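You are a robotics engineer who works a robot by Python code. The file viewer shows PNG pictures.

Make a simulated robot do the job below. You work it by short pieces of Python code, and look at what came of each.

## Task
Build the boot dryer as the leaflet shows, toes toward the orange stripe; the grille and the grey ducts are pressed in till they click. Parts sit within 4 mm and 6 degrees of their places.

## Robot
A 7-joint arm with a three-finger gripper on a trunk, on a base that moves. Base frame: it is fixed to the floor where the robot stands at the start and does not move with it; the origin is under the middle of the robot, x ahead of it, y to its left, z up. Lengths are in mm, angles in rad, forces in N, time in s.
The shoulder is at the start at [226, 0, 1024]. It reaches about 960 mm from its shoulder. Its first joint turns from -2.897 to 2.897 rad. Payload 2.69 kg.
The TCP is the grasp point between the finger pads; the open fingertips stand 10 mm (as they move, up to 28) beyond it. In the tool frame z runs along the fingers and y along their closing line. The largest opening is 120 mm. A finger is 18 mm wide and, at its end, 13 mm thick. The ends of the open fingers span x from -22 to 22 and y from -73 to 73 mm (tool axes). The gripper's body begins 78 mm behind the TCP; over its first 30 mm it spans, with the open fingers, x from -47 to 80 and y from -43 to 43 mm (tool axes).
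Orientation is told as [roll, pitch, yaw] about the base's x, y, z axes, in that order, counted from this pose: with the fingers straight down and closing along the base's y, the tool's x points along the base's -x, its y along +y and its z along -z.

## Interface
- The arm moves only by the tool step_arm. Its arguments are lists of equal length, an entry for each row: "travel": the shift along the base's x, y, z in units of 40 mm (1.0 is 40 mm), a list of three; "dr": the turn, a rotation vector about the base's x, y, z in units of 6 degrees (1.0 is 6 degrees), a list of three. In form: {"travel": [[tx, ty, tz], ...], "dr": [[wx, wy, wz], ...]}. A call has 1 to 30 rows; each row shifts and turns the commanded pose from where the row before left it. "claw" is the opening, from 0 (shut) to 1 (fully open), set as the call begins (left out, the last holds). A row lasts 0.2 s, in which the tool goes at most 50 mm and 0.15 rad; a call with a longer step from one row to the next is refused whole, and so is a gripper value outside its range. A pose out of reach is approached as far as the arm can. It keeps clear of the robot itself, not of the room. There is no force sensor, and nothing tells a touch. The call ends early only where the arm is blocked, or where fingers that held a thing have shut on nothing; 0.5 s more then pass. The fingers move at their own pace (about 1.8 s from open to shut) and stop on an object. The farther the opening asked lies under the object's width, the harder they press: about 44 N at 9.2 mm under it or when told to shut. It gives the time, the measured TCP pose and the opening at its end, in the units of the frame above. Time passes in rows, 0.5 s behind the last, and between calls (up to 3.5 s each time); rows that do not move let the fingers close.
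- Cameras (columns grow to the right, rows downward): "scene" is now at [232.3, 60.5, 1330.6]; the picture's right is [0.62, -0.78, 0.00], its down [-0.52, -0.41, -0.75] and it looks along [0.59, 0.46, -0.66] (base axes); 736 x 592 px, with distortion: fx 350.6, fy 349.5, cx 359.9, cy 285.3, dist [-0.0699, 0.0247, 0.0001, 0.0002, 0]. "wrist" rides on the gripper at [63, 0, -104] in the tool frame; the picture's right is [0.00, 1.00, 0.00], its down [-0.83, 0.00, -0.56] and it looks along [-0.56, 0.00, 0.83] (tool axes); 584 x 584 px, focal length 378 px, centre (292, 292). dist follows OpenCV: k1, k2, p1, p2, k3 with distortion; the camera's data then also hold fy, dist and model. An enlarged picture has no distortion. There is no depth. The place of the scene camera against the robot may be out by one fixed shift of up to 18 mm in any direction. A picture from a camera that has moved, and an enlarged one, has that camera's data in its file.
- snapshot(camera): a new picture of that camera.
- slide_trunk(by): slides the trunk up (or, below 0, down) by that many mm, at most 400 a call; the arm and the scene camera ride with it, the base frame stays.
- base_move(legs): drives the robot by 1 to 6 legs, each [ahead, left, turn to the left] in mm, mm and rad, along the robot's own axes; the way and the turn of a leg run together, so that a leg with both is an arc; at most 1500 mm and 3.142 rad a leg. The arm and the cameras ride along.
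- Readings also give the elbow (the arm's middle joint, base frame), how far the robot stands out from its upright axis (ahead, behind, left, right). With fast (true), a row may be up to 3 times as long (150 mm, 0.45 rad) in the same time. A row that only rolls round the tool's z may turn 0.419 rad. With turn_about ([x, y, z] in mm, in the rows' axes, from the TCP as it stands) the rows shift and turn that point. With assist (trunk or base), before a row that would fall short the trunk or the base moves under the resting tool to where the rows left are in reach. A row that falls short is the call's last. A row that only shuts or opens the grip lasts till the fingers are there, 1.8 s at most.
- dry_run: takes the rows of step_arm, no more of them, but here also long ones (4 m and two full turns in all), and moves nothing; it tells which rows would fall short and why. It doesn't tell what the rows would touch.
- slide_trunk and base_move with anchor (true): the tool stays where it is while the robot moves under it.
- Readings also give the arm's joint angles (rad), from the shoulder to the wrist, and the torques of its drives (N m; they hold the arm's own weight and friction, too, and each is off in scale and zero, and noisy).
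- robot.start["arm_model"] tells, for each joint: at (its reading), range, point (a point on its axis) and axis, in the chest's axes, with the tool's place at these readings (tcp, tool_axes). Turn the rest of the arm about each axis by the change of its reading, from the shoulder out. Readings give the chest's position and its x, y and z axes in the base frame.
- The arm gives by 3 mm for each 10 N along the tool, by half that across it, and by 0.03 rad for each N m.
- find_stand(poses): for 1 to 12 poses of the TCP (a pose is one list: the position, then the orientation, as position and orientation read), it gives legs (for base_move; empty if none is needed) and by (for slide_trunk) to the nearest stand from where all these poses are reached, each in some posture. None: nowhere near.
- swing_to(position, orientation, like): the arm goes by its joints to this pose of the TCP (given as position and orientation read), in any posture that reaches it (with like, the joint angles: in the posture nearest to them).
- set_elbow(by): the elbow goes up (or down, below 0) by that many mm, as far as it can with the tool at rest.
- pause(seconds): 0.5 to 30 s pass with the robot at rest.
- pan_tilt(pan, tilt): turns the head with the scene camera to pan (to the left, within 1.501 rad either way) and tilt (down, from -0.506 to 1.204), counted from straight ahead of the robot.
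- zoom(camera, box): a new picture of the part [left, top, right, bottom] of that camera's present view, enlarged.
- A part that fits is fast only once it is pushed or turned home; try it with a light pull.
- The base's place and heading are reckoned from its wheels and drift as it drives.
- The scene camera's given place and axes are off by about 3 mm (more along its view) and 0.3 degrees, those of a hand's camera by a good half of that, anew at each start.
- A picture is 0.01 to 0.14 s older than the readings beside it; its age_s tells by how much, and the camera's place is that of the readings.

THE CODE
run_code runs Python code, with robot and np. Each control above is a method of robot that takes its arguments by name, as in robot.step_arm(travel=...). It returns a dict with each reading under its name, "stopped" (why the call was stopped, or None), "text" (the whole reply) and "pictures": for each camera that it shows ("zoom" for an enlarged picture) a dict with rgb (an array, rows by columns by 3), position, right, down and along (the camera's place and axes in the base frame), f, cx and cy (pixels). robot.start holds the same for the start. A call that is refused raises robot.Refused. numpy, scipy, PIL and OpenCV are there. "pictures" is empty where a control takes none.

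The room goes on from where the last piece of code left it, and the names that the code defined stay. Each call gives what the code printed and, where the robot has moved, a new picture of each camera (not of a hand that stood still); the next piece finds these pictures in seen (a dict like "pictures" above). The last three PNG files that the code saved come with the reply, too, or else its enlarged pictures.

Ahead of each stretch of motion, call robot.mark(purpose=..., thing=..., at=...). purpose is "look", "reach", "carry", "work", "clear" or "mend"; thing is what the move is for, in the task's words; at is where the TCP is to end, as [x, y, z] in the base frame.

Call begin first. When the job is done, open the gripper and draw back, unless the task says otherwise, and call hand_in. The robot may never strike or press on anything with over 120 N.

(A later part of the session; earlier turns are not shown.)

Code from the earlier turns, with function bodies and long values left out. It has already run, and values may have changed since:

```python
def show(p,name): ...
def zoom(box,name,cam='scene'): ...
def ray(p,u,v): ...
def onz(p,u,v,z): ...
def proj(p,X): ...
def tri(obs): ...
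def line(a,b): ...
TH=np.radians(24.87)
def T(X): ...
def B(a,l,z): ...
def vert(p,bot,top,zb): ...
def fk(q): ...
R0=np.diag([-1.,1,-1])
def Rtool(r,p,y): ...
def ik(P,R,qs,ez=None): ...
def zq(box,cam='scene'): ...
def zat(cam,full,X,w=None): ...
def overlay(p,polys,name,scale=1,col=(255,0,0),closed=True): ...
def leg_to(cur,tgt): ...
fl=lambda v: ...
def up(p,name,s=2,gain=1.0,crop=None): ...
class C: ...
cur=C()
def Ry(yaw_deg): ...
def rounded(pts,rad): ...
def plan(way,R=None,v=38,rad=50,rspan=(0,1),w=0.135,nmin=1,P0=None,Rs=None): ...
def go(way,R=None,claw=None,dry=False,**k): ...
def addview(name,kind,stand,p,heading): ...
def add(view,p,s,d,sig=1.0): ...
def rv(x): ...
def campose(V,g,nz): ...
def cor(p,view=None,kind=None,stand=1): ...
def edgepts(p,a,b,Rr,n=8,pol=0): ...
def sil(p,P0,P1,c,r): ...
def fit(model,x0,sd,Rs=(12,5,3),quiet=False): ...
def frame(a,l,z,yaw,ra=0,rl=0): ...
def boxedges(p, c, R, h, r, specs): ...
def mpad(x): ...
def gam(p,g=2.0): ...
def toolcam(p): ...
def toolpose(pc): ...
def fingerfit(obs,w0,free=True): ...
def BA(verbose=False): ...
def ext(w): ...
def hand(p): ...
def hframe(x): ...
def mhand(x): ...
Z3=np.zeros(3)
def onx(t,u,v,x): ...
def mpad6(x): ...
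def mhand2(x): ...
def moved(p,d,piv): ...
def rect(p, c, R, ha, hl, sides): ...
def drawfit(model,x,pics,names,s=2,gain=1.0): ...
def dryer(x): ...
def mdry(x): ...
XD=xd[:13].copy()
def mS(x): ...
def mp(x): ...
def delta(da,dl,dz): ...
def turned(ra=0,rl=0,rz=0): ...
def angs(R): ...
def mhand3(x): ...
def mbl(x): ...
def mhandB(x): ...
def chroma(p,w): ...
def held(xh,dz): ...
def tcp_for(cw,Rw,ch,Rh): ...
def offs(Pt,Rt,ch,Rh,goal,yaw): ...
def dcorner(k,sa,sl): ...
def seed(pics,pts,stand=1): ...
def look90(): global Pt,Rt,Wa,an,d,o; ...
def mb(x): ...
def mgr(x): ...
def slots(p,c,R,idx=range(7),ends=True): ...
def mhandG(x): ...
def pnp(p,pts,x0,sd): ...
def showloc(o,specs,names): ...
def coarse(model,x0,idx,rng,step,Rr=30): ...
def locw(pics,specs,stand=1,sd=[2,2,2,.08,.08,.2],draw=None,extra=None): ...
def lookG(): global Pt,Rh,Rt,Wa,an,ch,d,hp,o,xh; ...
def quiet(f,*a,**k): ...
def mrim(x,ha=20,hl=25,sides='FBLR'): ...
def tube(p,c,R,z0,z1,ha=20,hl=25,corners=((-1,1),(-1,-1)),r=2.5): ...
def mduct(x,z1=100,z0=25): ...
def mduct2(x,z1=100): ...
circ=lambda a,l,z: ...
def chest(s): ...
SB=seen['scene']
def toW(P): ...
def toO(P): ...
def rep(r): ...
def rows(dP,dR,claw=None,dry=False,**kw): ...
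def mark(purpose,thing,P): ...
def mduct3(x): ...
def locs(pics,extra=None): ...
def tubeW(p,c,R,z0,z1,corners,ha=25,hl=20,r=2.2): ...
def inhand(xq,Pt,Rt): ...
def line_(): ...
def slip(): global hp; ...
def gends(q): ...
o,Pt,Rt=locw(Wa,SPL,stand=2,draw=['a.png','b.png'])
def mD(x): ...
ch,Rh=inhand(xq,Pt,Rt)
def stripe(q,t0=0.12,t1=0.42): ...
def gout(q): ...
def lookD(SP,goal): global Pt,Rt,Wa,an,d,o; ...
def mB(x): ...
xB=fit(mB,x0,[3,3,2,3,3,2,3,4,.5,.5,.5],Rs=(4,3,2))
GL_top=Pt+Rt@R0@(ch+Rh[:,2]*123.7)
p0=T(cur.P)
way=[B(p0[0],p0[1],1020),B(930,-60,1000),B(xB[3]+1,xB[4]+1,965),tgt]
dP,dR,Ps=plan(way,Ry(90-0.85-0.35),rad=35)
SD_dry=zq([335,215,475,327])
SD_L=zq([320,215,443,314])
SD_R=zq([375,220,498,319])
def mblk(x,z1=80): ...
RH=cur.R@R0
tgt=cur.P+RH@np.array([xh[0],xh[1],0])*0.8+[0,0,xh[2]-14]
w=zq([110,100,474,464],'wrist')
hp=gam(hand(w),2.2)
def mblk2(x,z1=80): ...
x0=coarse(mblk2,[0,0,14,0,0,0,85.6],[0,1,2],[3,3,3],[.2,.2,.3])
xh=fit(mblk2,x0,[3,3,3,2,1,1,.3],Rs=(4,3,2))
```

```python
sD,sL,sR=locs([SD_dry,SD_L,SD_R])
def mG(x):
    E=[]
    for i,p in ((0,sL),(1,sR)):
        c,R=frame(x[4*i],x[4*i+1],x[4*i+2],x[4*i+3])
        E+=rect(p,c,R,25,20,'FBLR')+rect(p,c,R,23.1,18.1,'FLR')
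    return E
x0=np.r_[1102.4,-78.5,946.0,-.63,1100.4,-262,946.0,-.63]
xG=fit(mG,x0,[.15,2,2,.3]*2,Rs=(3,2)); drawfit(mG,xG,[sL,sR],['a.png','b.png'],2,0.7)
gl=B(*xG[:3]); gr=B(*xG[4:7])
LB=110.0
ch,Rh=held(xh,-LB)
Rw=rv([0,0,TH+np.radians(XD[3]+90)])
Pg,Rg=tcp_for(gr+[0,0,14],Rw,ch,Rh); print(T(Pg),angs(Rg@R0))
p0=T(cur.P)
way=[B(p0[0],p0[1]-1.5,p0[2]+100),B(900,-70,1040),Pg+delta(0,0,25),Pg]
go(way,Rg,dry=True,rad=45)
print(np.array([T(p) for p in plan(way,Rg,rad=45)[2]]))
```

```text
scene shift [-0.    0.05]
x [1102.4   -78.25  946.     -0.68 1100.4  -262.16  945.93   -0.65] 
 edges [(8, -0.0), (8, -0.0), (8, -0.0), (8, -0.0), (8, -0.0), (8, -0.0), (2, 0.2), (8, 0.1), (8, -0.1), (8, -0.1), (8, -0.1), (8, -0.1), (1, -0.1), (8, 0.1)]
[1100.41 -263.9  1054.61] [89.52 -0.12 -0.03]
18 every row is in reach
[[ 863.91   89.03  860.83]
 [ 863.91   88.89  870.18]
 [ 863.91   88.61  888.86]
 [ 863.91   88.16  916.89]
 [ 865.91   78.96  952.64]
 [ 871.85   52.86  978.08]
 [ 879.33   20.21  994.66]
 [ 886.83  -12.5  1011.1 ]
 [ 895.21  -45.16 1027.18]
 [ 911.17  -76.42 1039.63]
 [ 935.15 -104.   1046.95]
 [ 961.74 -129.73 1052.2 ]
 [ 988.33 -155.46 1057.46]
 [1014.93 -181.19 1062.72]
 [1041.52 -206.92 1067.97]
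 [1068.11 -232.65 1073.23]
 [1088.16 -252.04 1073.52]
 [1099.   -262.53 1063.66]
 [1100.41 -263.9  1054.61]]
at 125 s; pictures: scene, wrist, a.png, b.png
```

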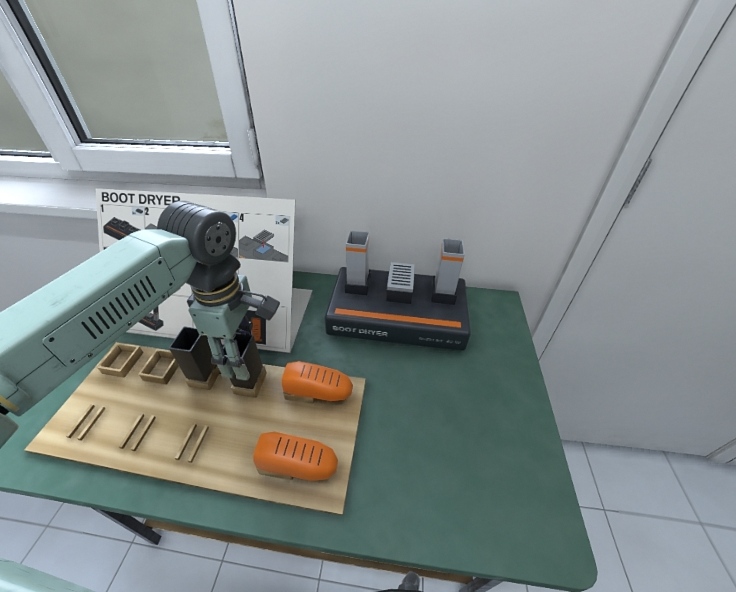

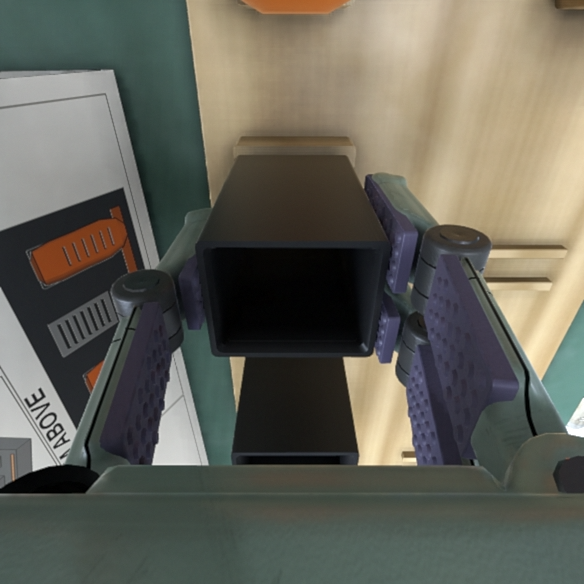

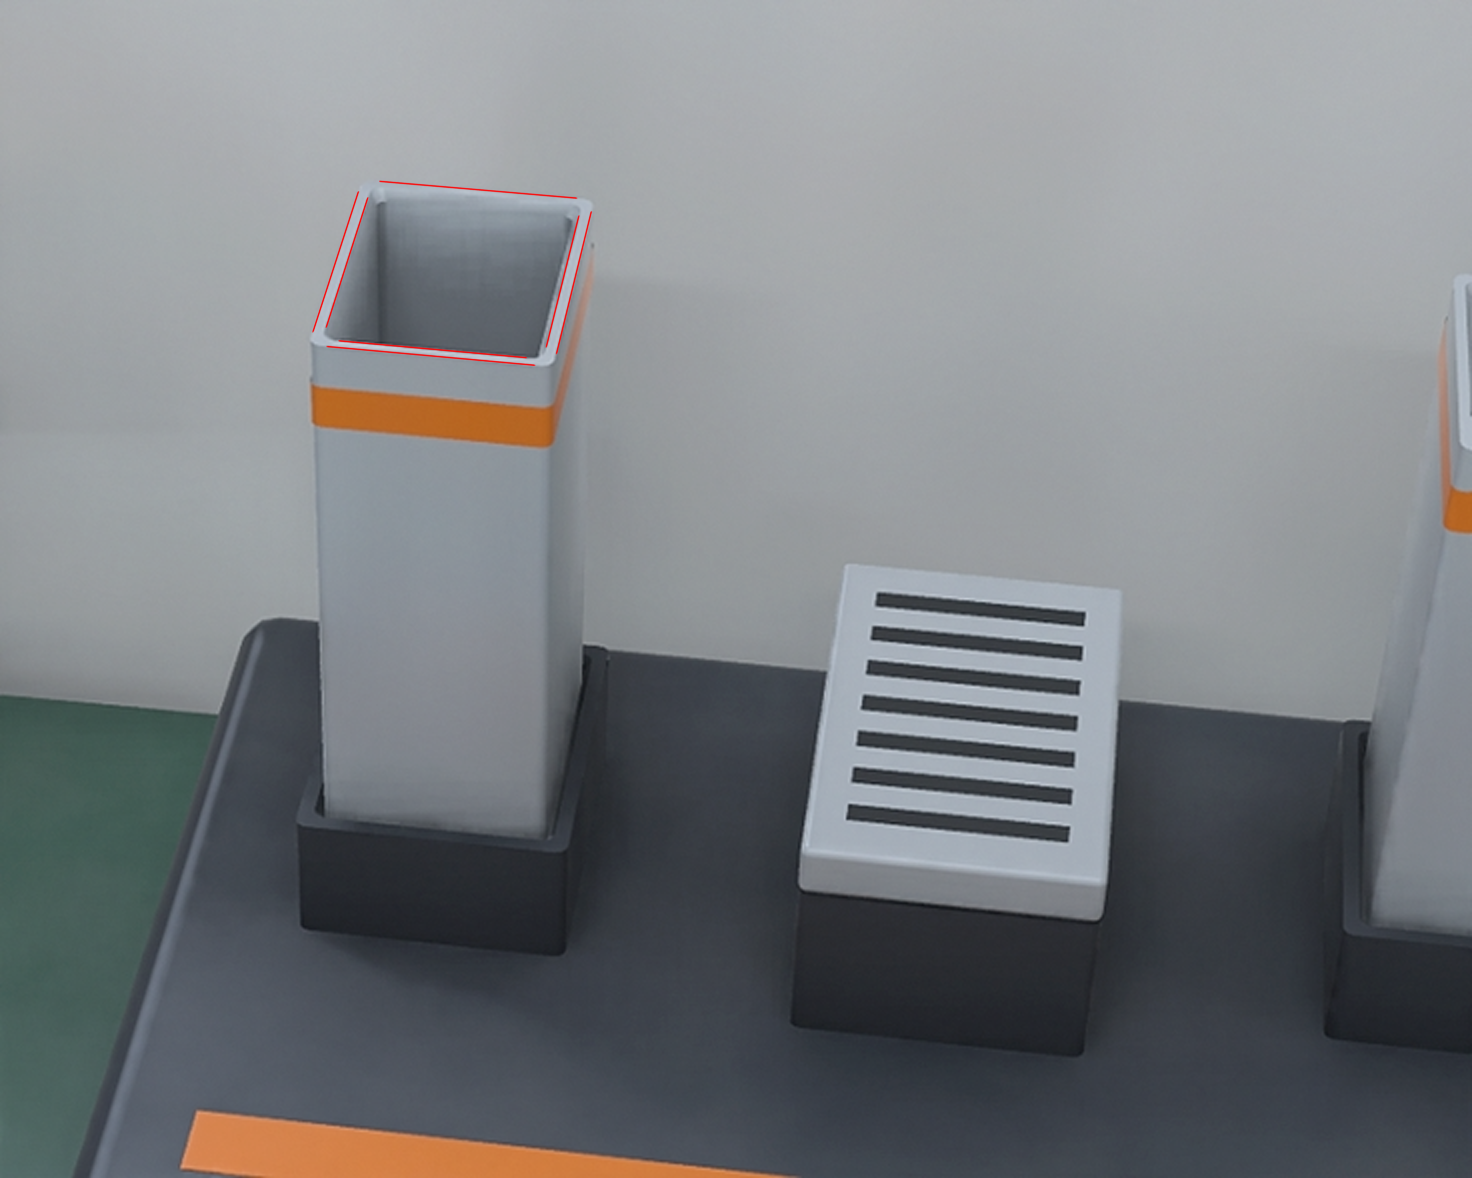

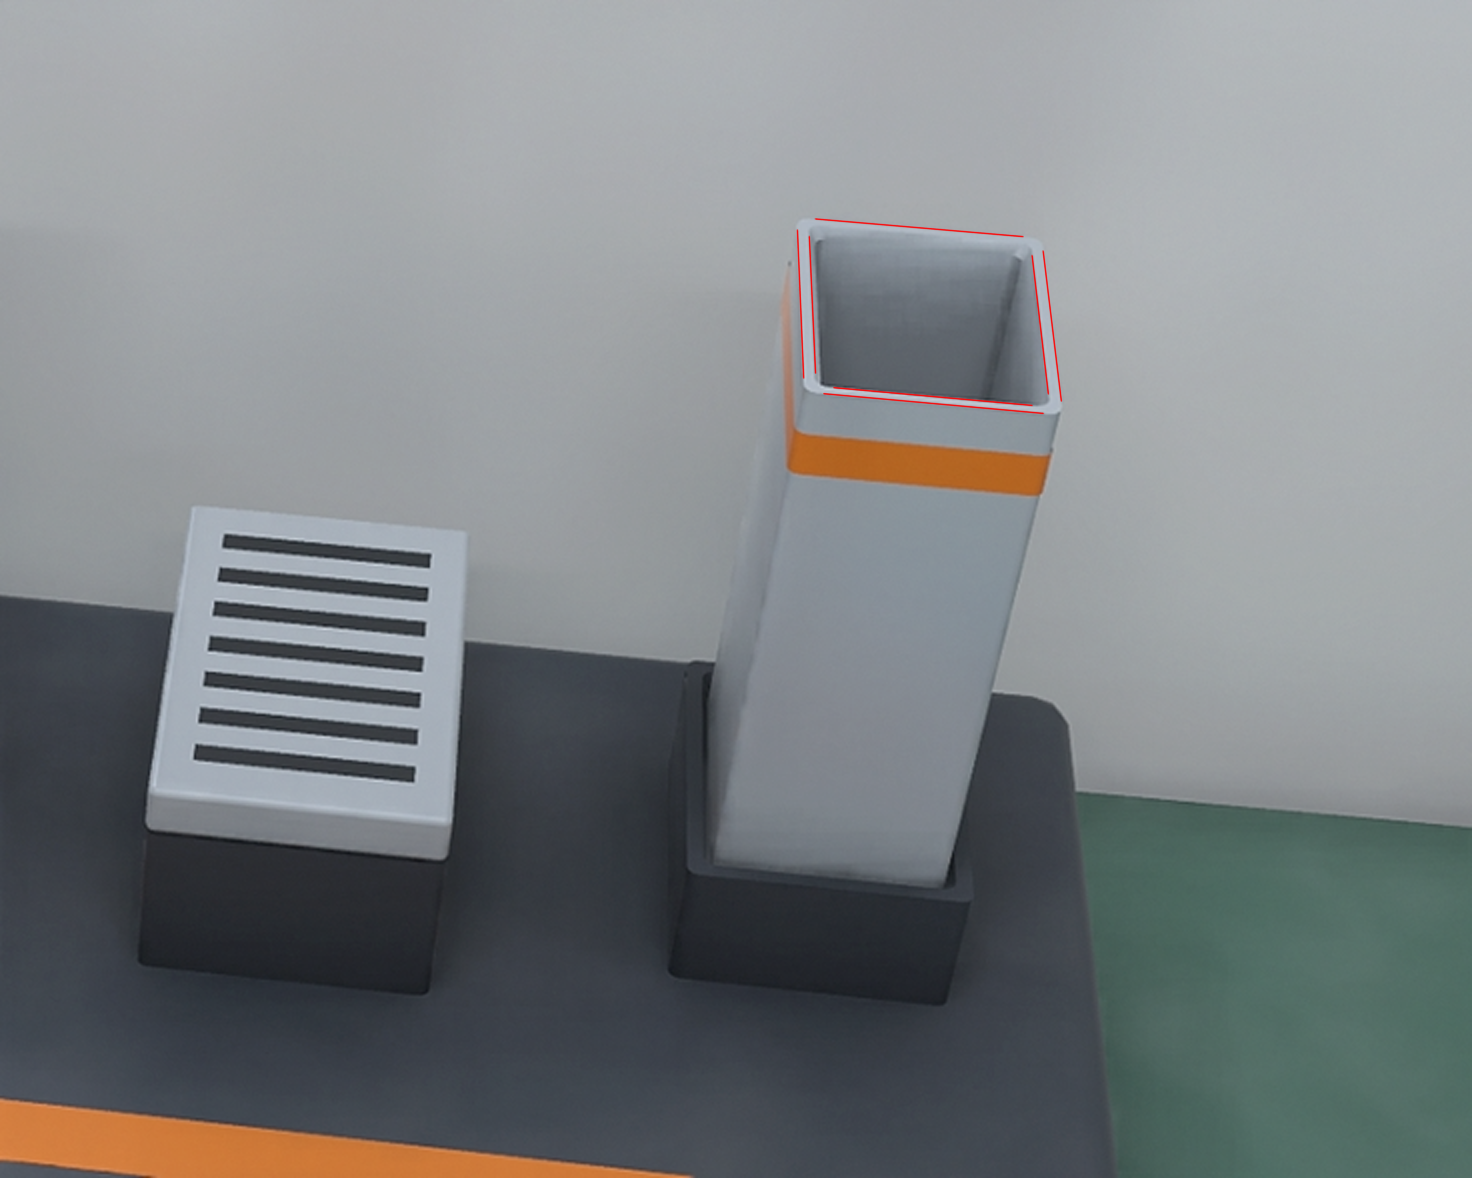

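```python
Pg2=Pg+delta(1.5,0,-1)
Rg2=rv([0,0,np.radians(-0.3)])@Rg
mark('carry','black duct',Pg-[0,0,14+24.4])
way=[B(p0[0],p0[1]-3,p0[2]+100),B(900,-70,1040),Pg2+delta(0,0,25),Pg2]
r=go(way,Rg2,rad=45)
Wa=[zq(b,'wrist') for b in ([110,100,474,464],[212,80,372,240])]
up(Wa[1],'a.png',2,1.8)
u,v=proj(SB,gr)[0]; Sa_=zq([u-75,v-45,u+48,v+54]); up(Sa_,'b.png',2,1.8)
```

```text
t 128.8 stopped None | T [1102.22 -265.87 1055.8 ] cmd [1101.91 -263.9  1053.61] rot err(deg) [-0.03  0.12  0.38] open 50.2 
 q [-0.407, 2.018, 1.532, 0.97, 1.213, 1.848, 0.953] tau [-0.48, 20.85, -6.69, -3.62, -0.04, -0.05, -0.01] elbow [ 806.95  -95.31 1181.7 ] chest z 1024.0
at 129 s; pictures: scene, wrist, a.png, b.png
```

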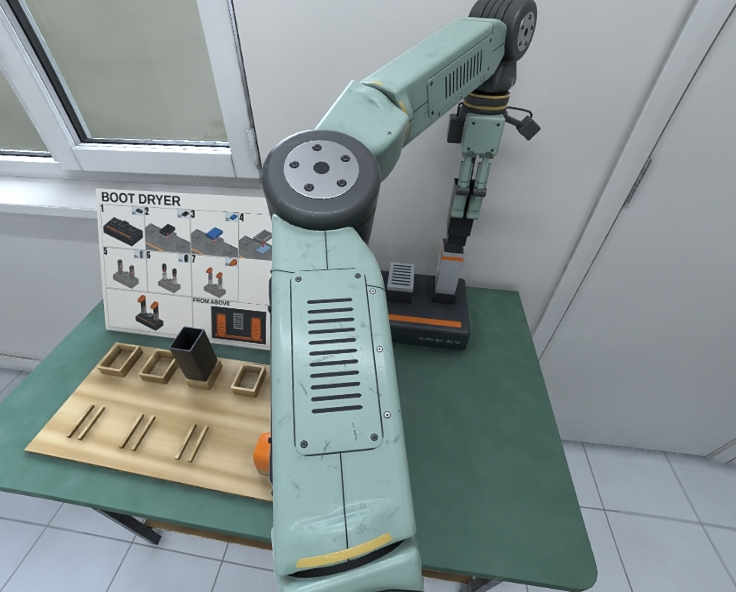

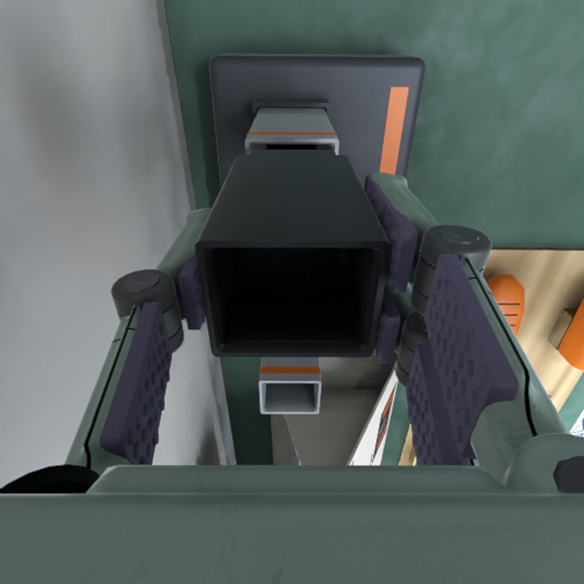

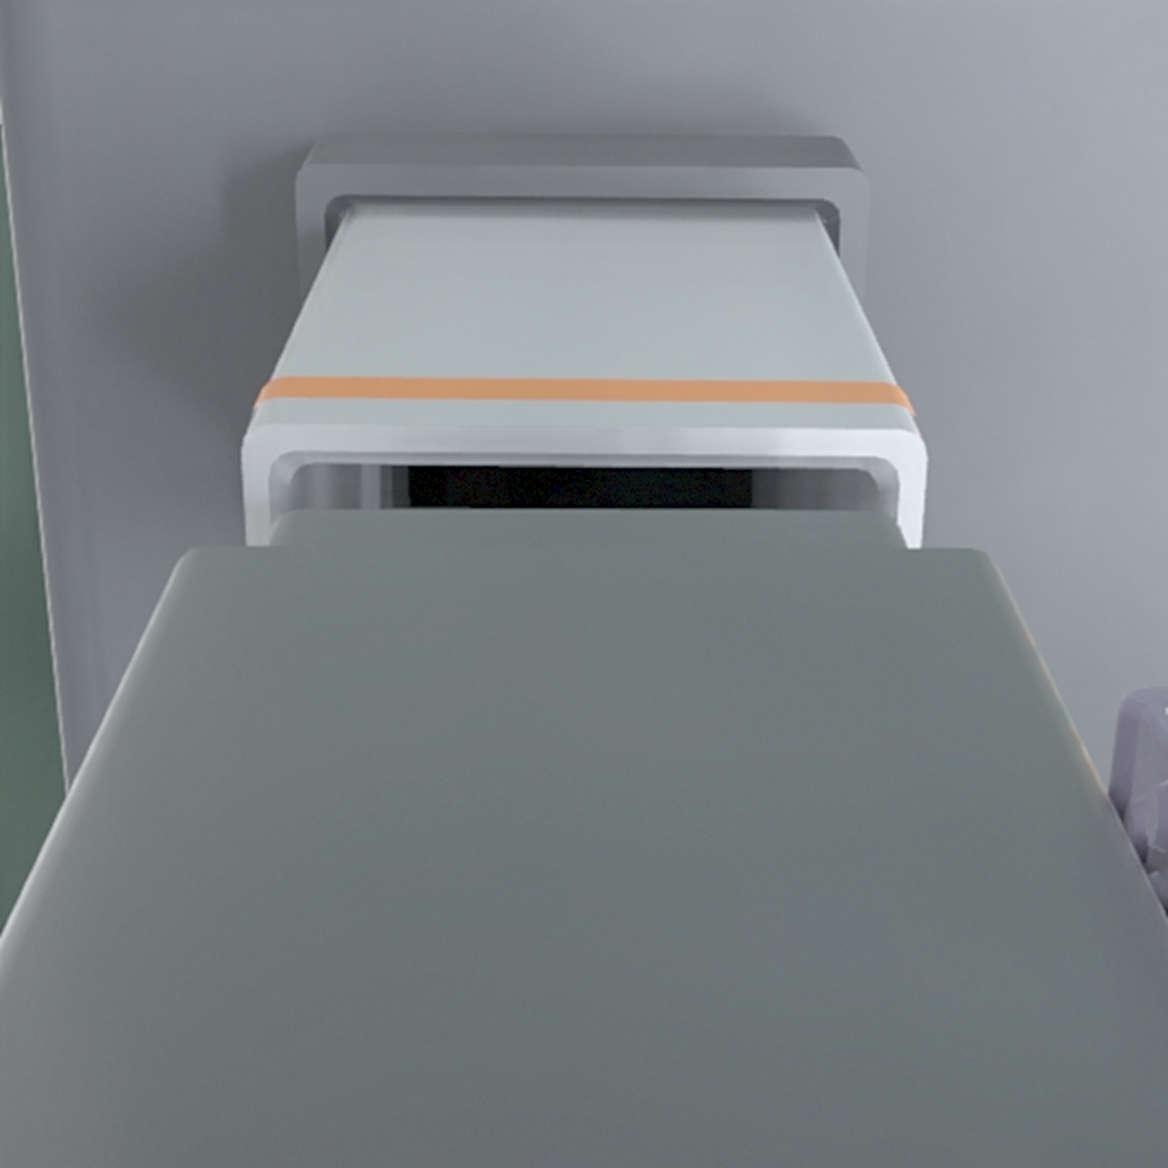

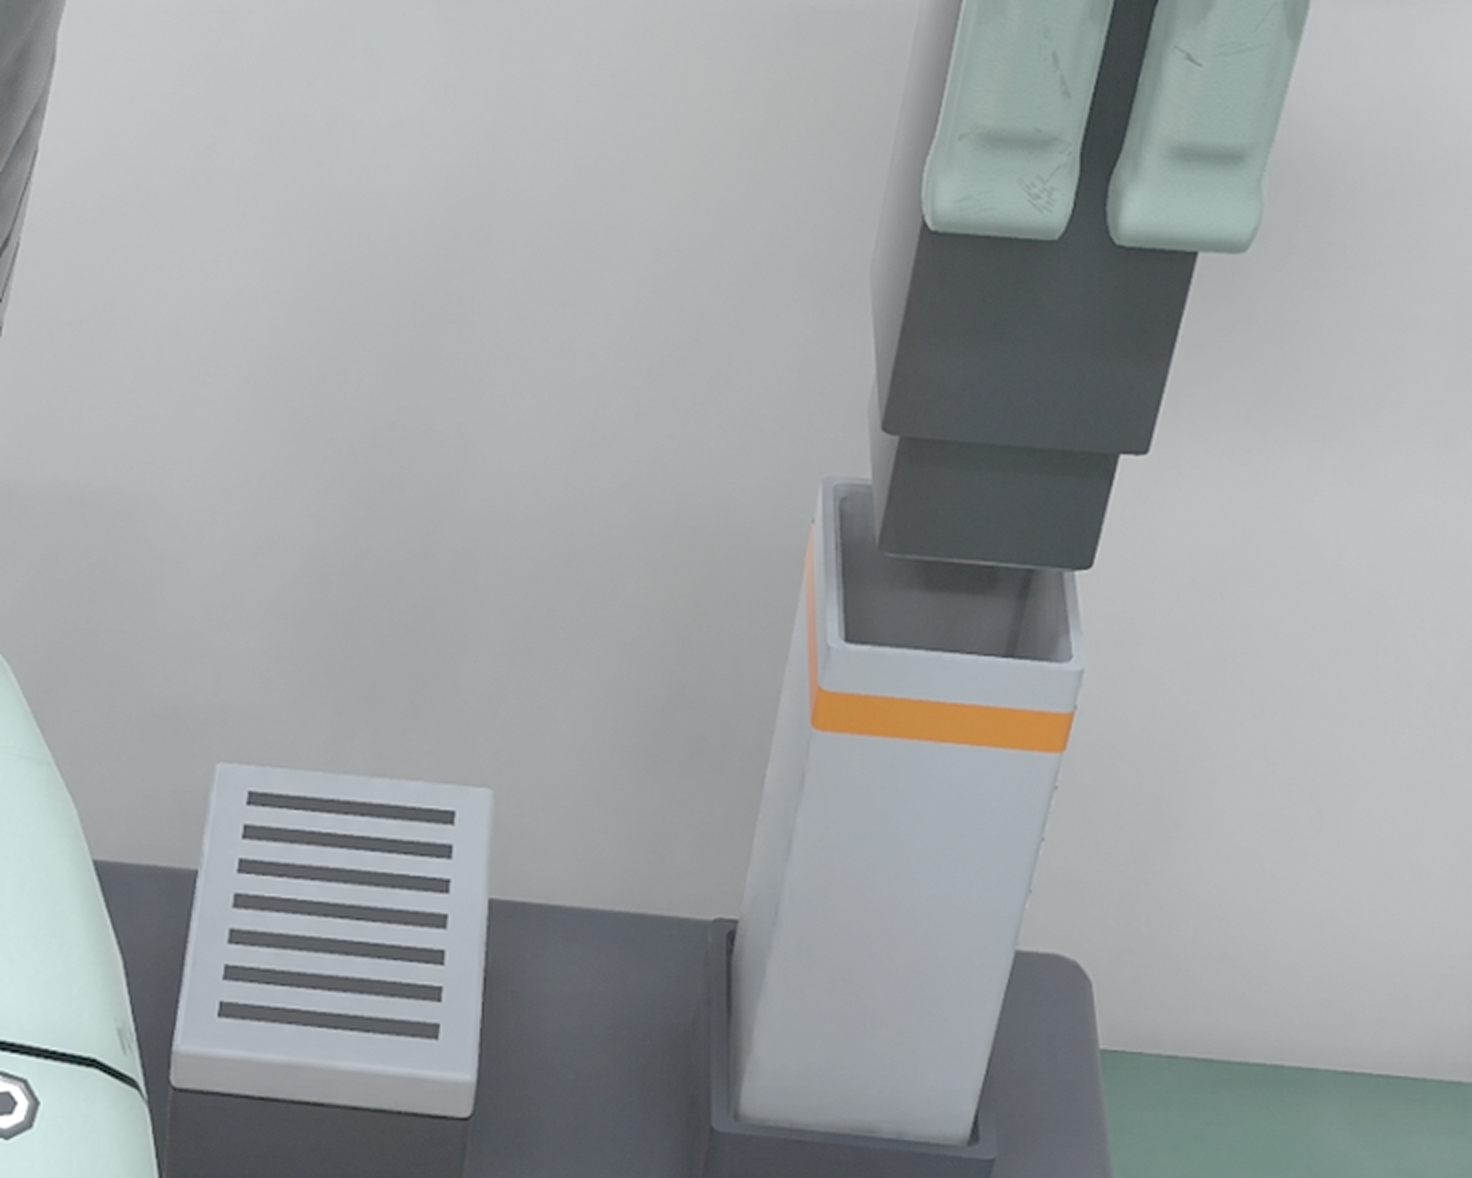

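```python
RD=frame(0,0,0,XD[3])[1]
def gtopR(q): return rect(q,gr,RD,25,20,['R',('F',-.85,-.6),('B',-.85,-.6)])+rect(q,gr,RD,23.1,18.1,[('F',-.85,-.7),('B',-.85,-.7)])+tubeW(q,gr,RD,-25,-90,[(1,-1),(-1,-1)])
def gtopLfar(q): return rect(q,gl,RD,25,20,'FBL')
SPB=[{'g':gtopLfar},{'g':gtopR,'Ro':'R','Ri':'R'}]
o,Pt,Rt=locw(Wa,SPB,stand=2,draw=['a.png','b.png'])
d,an=offs(Pt,Rt,ch,Rh,T(gr),90)
s1,=locs([Sa_])
def mBk(x):
    # x: plug-bottom centre pose, total length, body length, plug half sizes
    c,R=frame(*x[:6]);top=c+R[:,2]*x[6];sh=top-R[:,2]*x[7];ha,hl=x[8],x[9]
    E=rect(o[0],top,R,25,20,'RL')+rect(o[0],top,R,23.1,18.1,'FB')+rect(o[1],sh,R,25,20,[('R',.8,.9),('R',-.9,-.8)])+tubeW(o[1],sh,R,3,40,[(1,-1),(-1,-1)])+rect(o[1],c,R,ha,hl,'R')
    E+=rect(s1,c,R,ha,hl,'F')+rect(s1,sh,R,25,20,'F')+tubeW(s1,sh,R,3,25,[(-1,-1)])+tubeW(s1,c,R,3,18,[(-1,-1),(1,1)],ha,hl,1.5)
    return E
c0=T(Pt+Rt@R0@ch)
x0=np.r_[c0,an,110,85.6,21.7,16.7]
x0=coarse(mBk,x0,[6,9],[1.5,.6],[.25,.1])
xq=fit(mBk,x0,[1,1,1,.5,.5,.5,2,.3,.01,.5],Rs=(4,3,2)); drawfit(mBk,xq,[o[1],s1],['b.png','c.png'],2)
```

```text
x [ 0.23 -0.14 -0.63  0.16  0.08  0.1 ] 
 edges [(8, -0.5), (8, 0.4), (8, 0.0), (7, -0.5), (8, 0.1), (8, -0.2), (7, 0.2), (8, -0.1), (8, -0.2), (8, -0.2), (8, -0.1), (8, 0.8)]
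tool [1100.22 -265.28 1055.17] cmd [1101.91 -263.9  1053.61] rot [0.15 0.08 0.62]
part [1100.07 -263.29  960.49] to go [  0.33   1.13 -14.56] yaw,ra,rl [-0.31  0.15  0.08] (dryer yaw -0.63 )
scene shift [-0.05 -0.12]
x [1100.4  -263.52  961.94   -0.36    0.06   -0.09  108.57   84.61   21.7
   16.58] 
 edges [(8, 0.0), (8, 0.3), (8, -0.2), (8, 0.0), (8, 0.1), (8, 0.3), (8, -0.5), (8, 0.3), (8, 0.3), (7, 0.1), (8, 0.6), (8, 0.0), (8, -0.3), (5, -0.2)]
at 129 s; pictures: a.png, b.png, c.png
```

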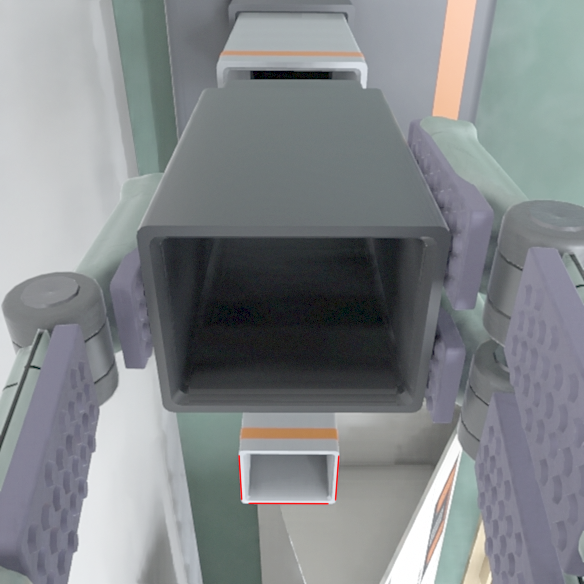

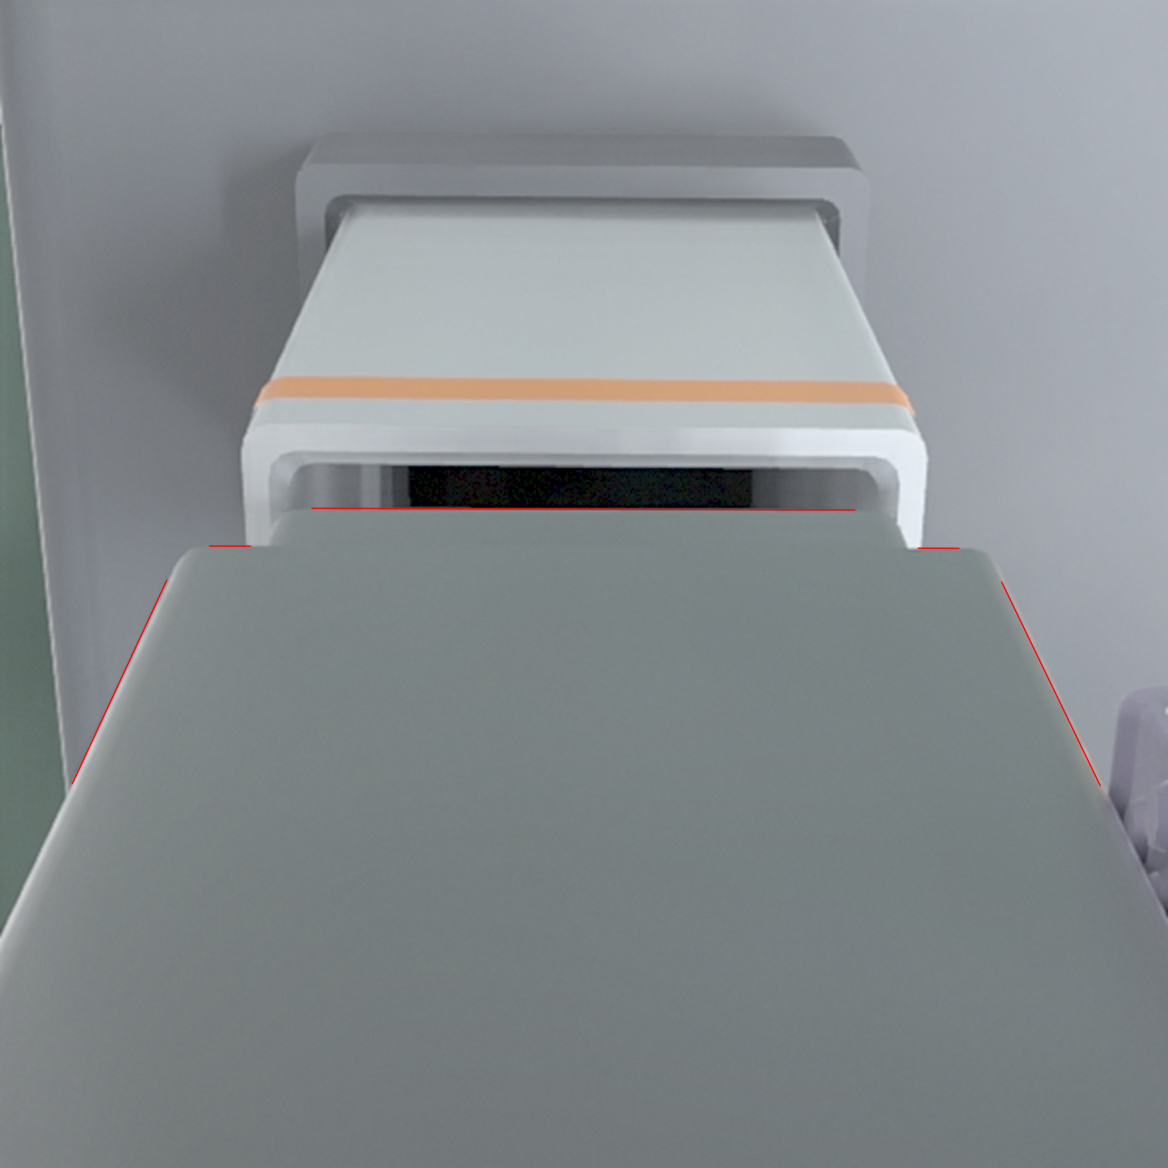

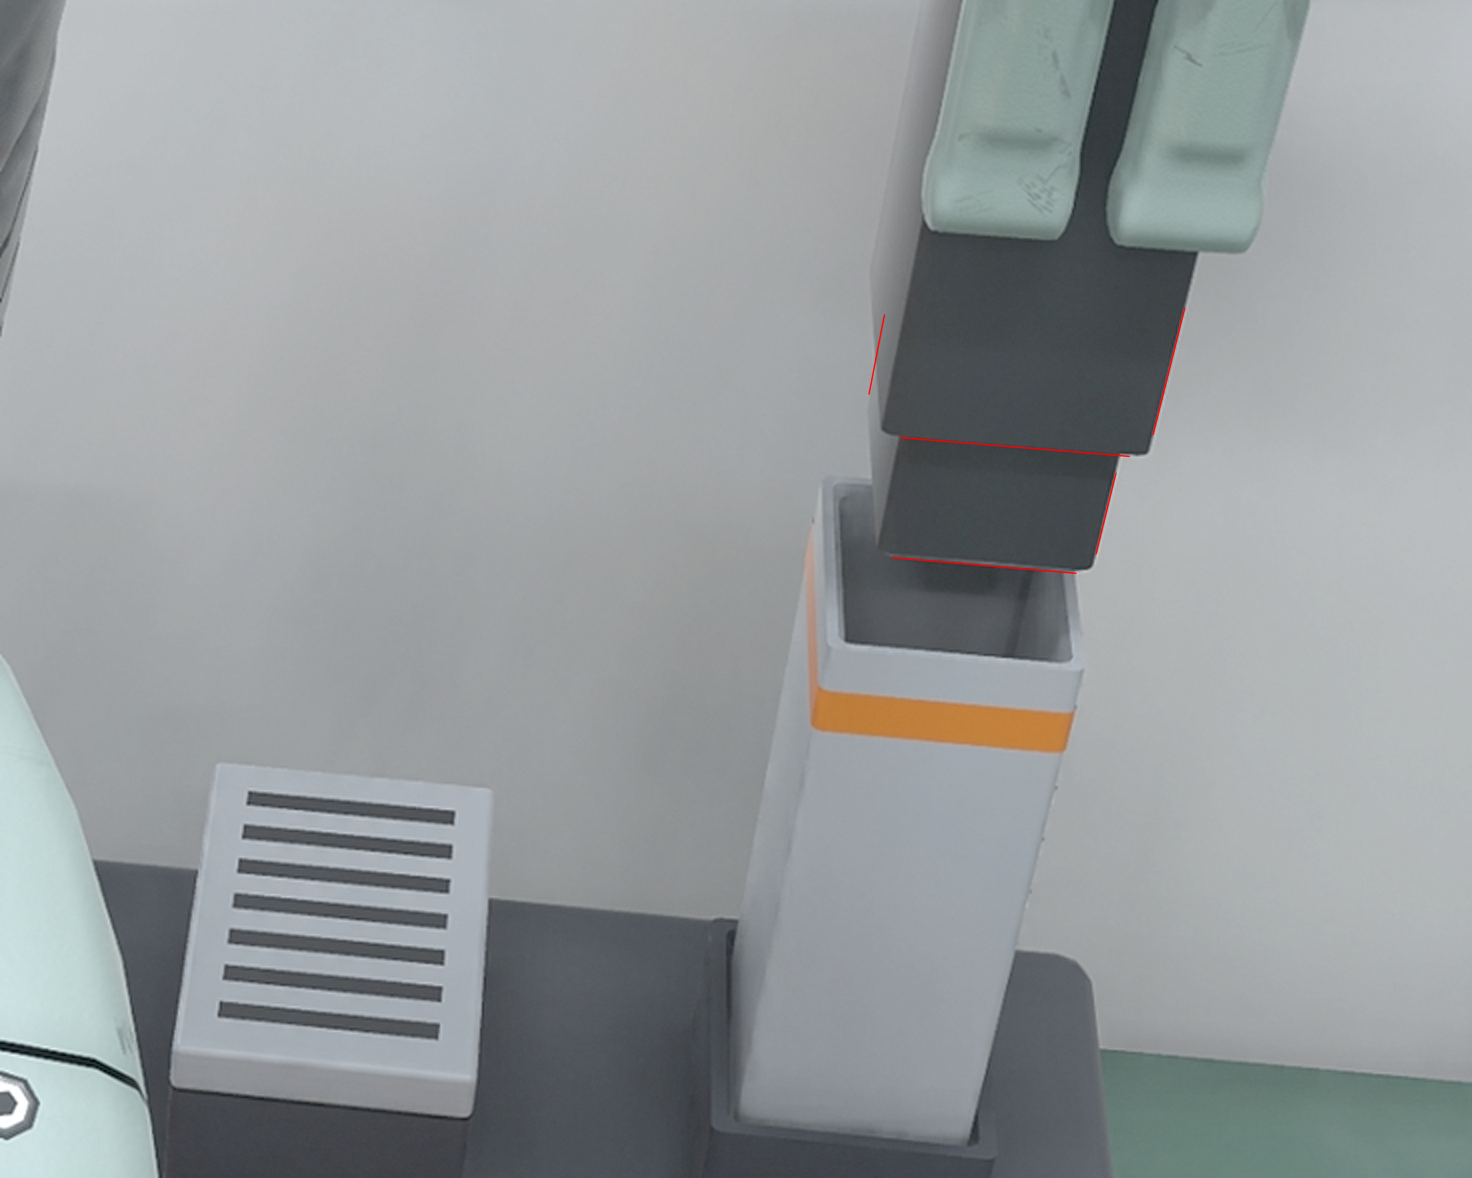

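```python
ch,Rh=inhand(xq,Pt,Rt)
def lookB(SP,goal):
    global Wa,o,Pt,Rt,d,an,Sa_
    Wa=[zq(b,'wrist') for b in ([110,100,474,464],[212,80,372,240],[170,0,510,340])[:len(SP)]]
    o,Pt,Rt=locw(Wa,SP,stand=2,draw=['a.png','b.png'])
    d,an=offs(Pt,Rt,ch,Rh,T(goal),0)
    u,v=proj(SB,goal)[0]
    Sa_=zq([u-75,v-45,u+48,v+54]) if goal is gr else zq([u-48,v-45,u+75,v+54]); up(Sa_,'c.png',1,1.6)
r=quiet(go,[cur.P+delta(0,0.8,-13.5)],turned(0,0,-0.25),v=6)
quiet(lookB,SPB,gr); line_()
```

```text
cmd [1101.91 -263.1  1040.11] tool [1102.02 -263.21 1040.79] togo [-1.68 -0.48 -1.63] ang [-0.35 -0.08 -0.01] tau [0.08, 20.21, -6.74, -3.86, 0.01, 0.02, 0.08] open 50.2
at 130 s; pictures: scene, wrist, a.png, b.png, c.png
```

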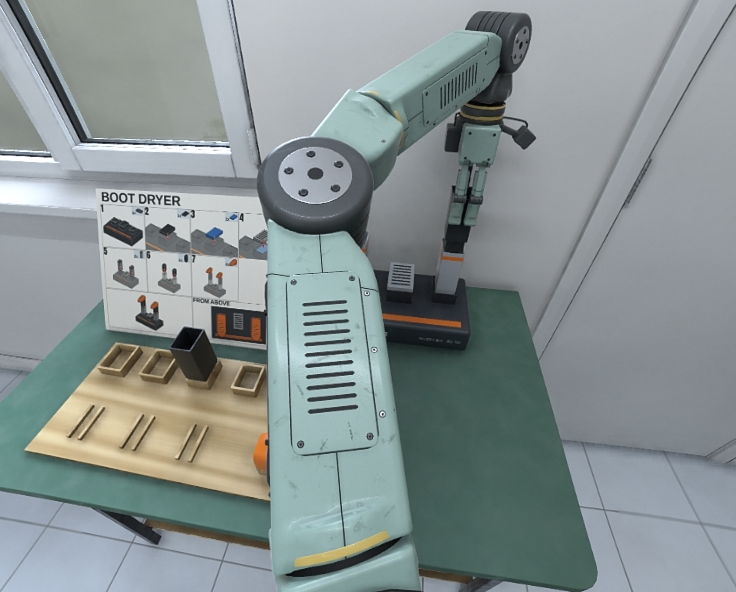

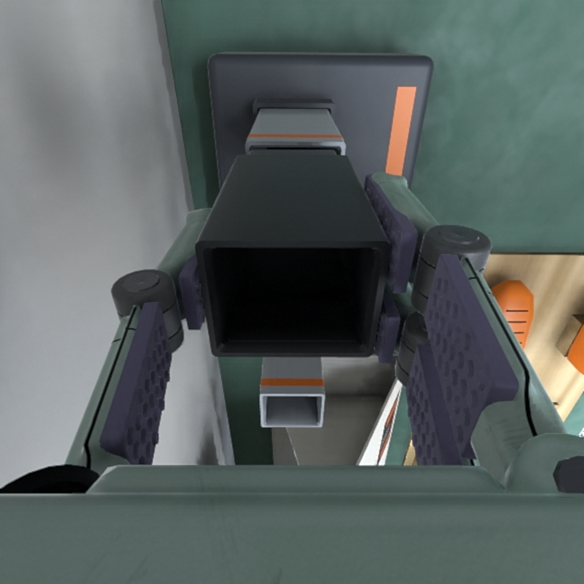

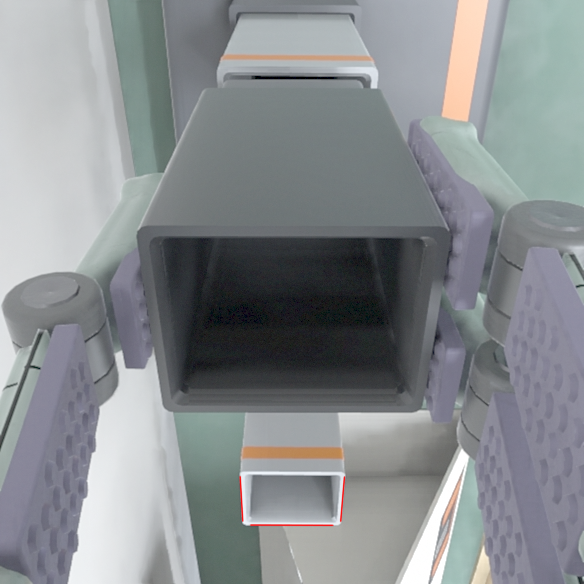

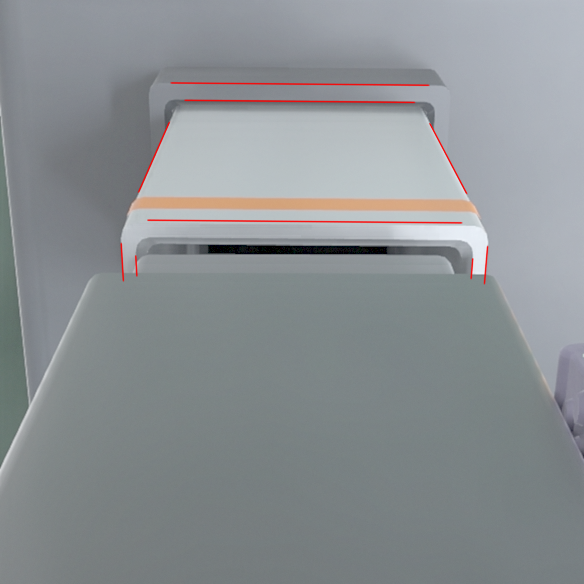

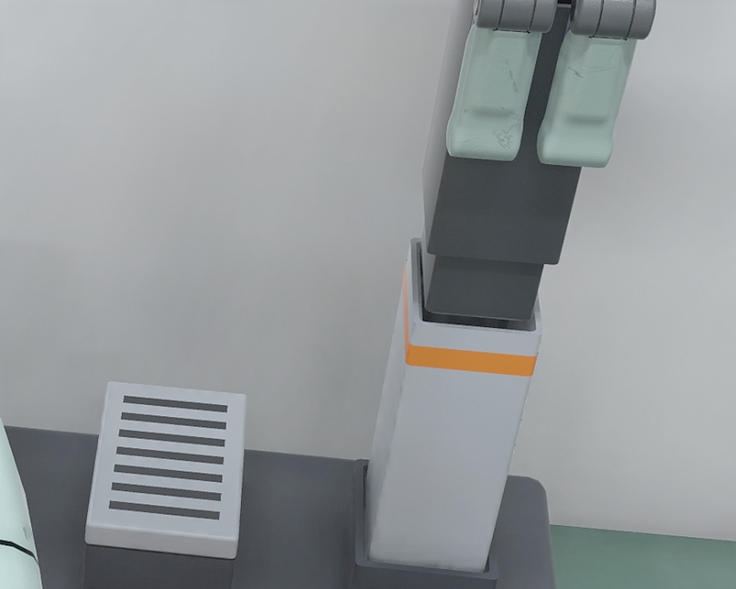

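```python
r=quiet(rows,[delta(-0.9,-0.2,0),delta(-0.8,-0.1,-0.6)],[np.radians([0,0,-.1])]*2)
quiet(lookB,SPB,gr); line_()
if abs(d[0])<0.8 and abs(d[1])<0.8:
    r=quiet(go,[cur.P+delta(d[0]*.5,d[1]*.5,-8)],v=3); quiet(lookB,SPB,gr); line_()
```

```text
cmd [1100.21 -263.4  1039.51] tool [1100.1  -264.13 1040.12] togo [ 0.16  0.17 -0.96] ang [-0.86  0.08 -0.06] tau [-0.54, 20.8, -7.04, -3.44, -0.02, -0.01, 0.01] open 50.2
cmd [1100.29 -263.31 1031.51] tool [1100.32 -264.3  1032.46] togo [0.07 0.22 6.7 ] ang [-0.83  0.16  0.02] tau [-0.31, 19.9, -6.94, -3.58, -0.14, -0.01, 0.11] open 50.2
at 132 s; pictures: scene, wrist, a.png, b.png, c.png
```

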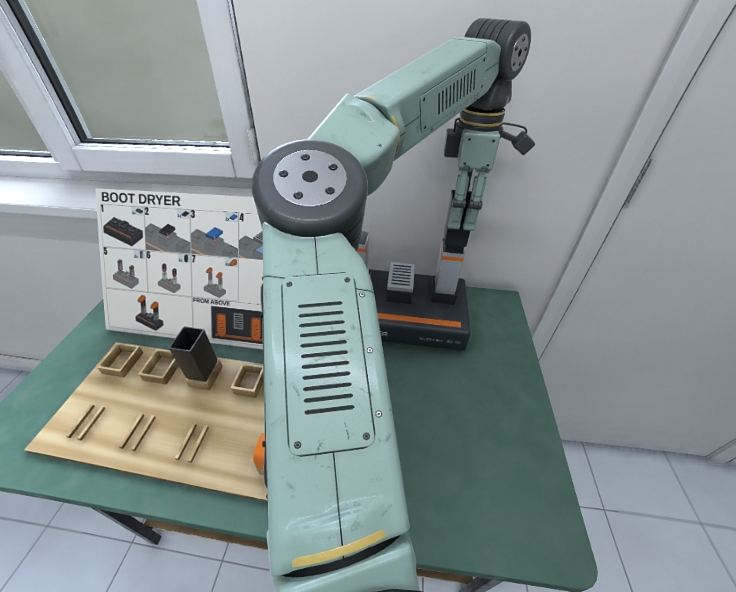

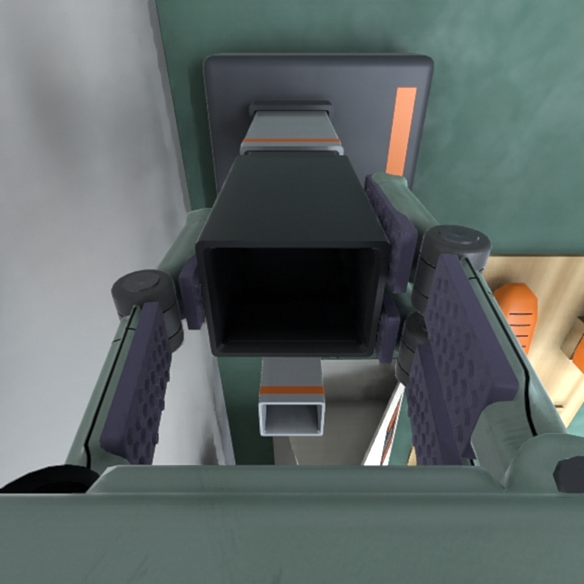

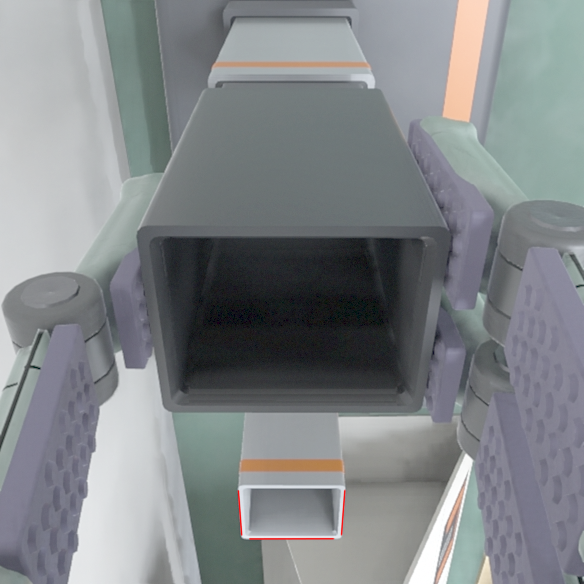

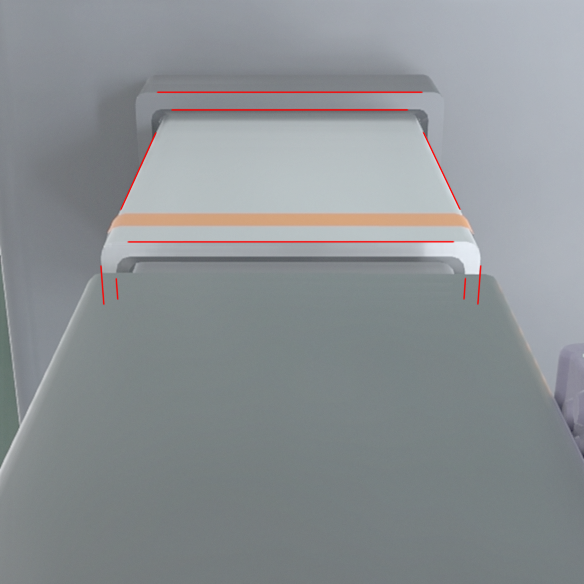

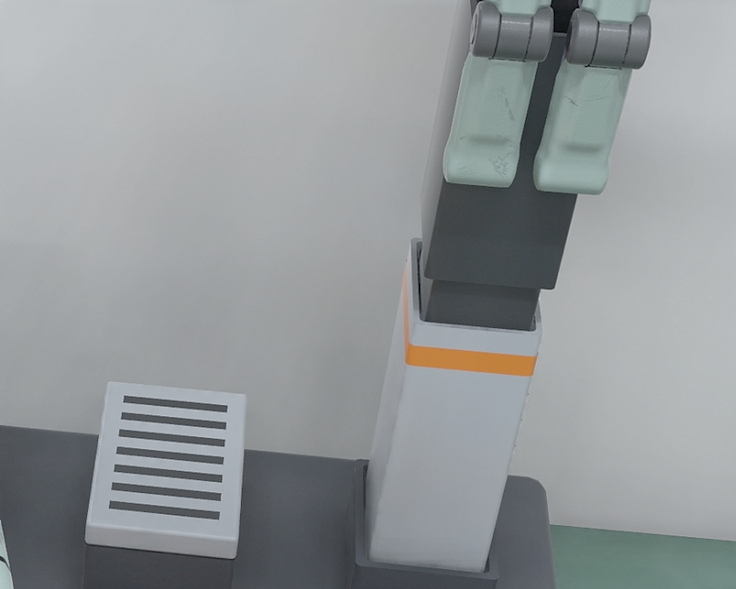

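```python
def gtopR2(q): return tubeW(q,gr,RD,-25,-90,[(1,-1),(-1,-1)])
SPB2=[{'g':gtopLfar},{'g':gtopR2,'Ro':'R','Ri':'R'}]
r=quiet(go,[cur.P+delta(0,0.1,-22.5)],v=5); quiet(lookB,SPB2,gr); line_(); up(Sa_,'c.png',2,1.6)
```

```text
cmd [1100.29 -263.21 1009.01] tool [1099.52 -263.72 1015.25] togo [ 0.13  0.01 23.91] ang [-0.87 -0.06 -0.43] tau [-0.74, 15.56, -4.39, -1.97, -0.42, 0.96, 0.06] open 50.2
at 133 s; pictures: scene, wrist, a.png, b.png, c.png
```

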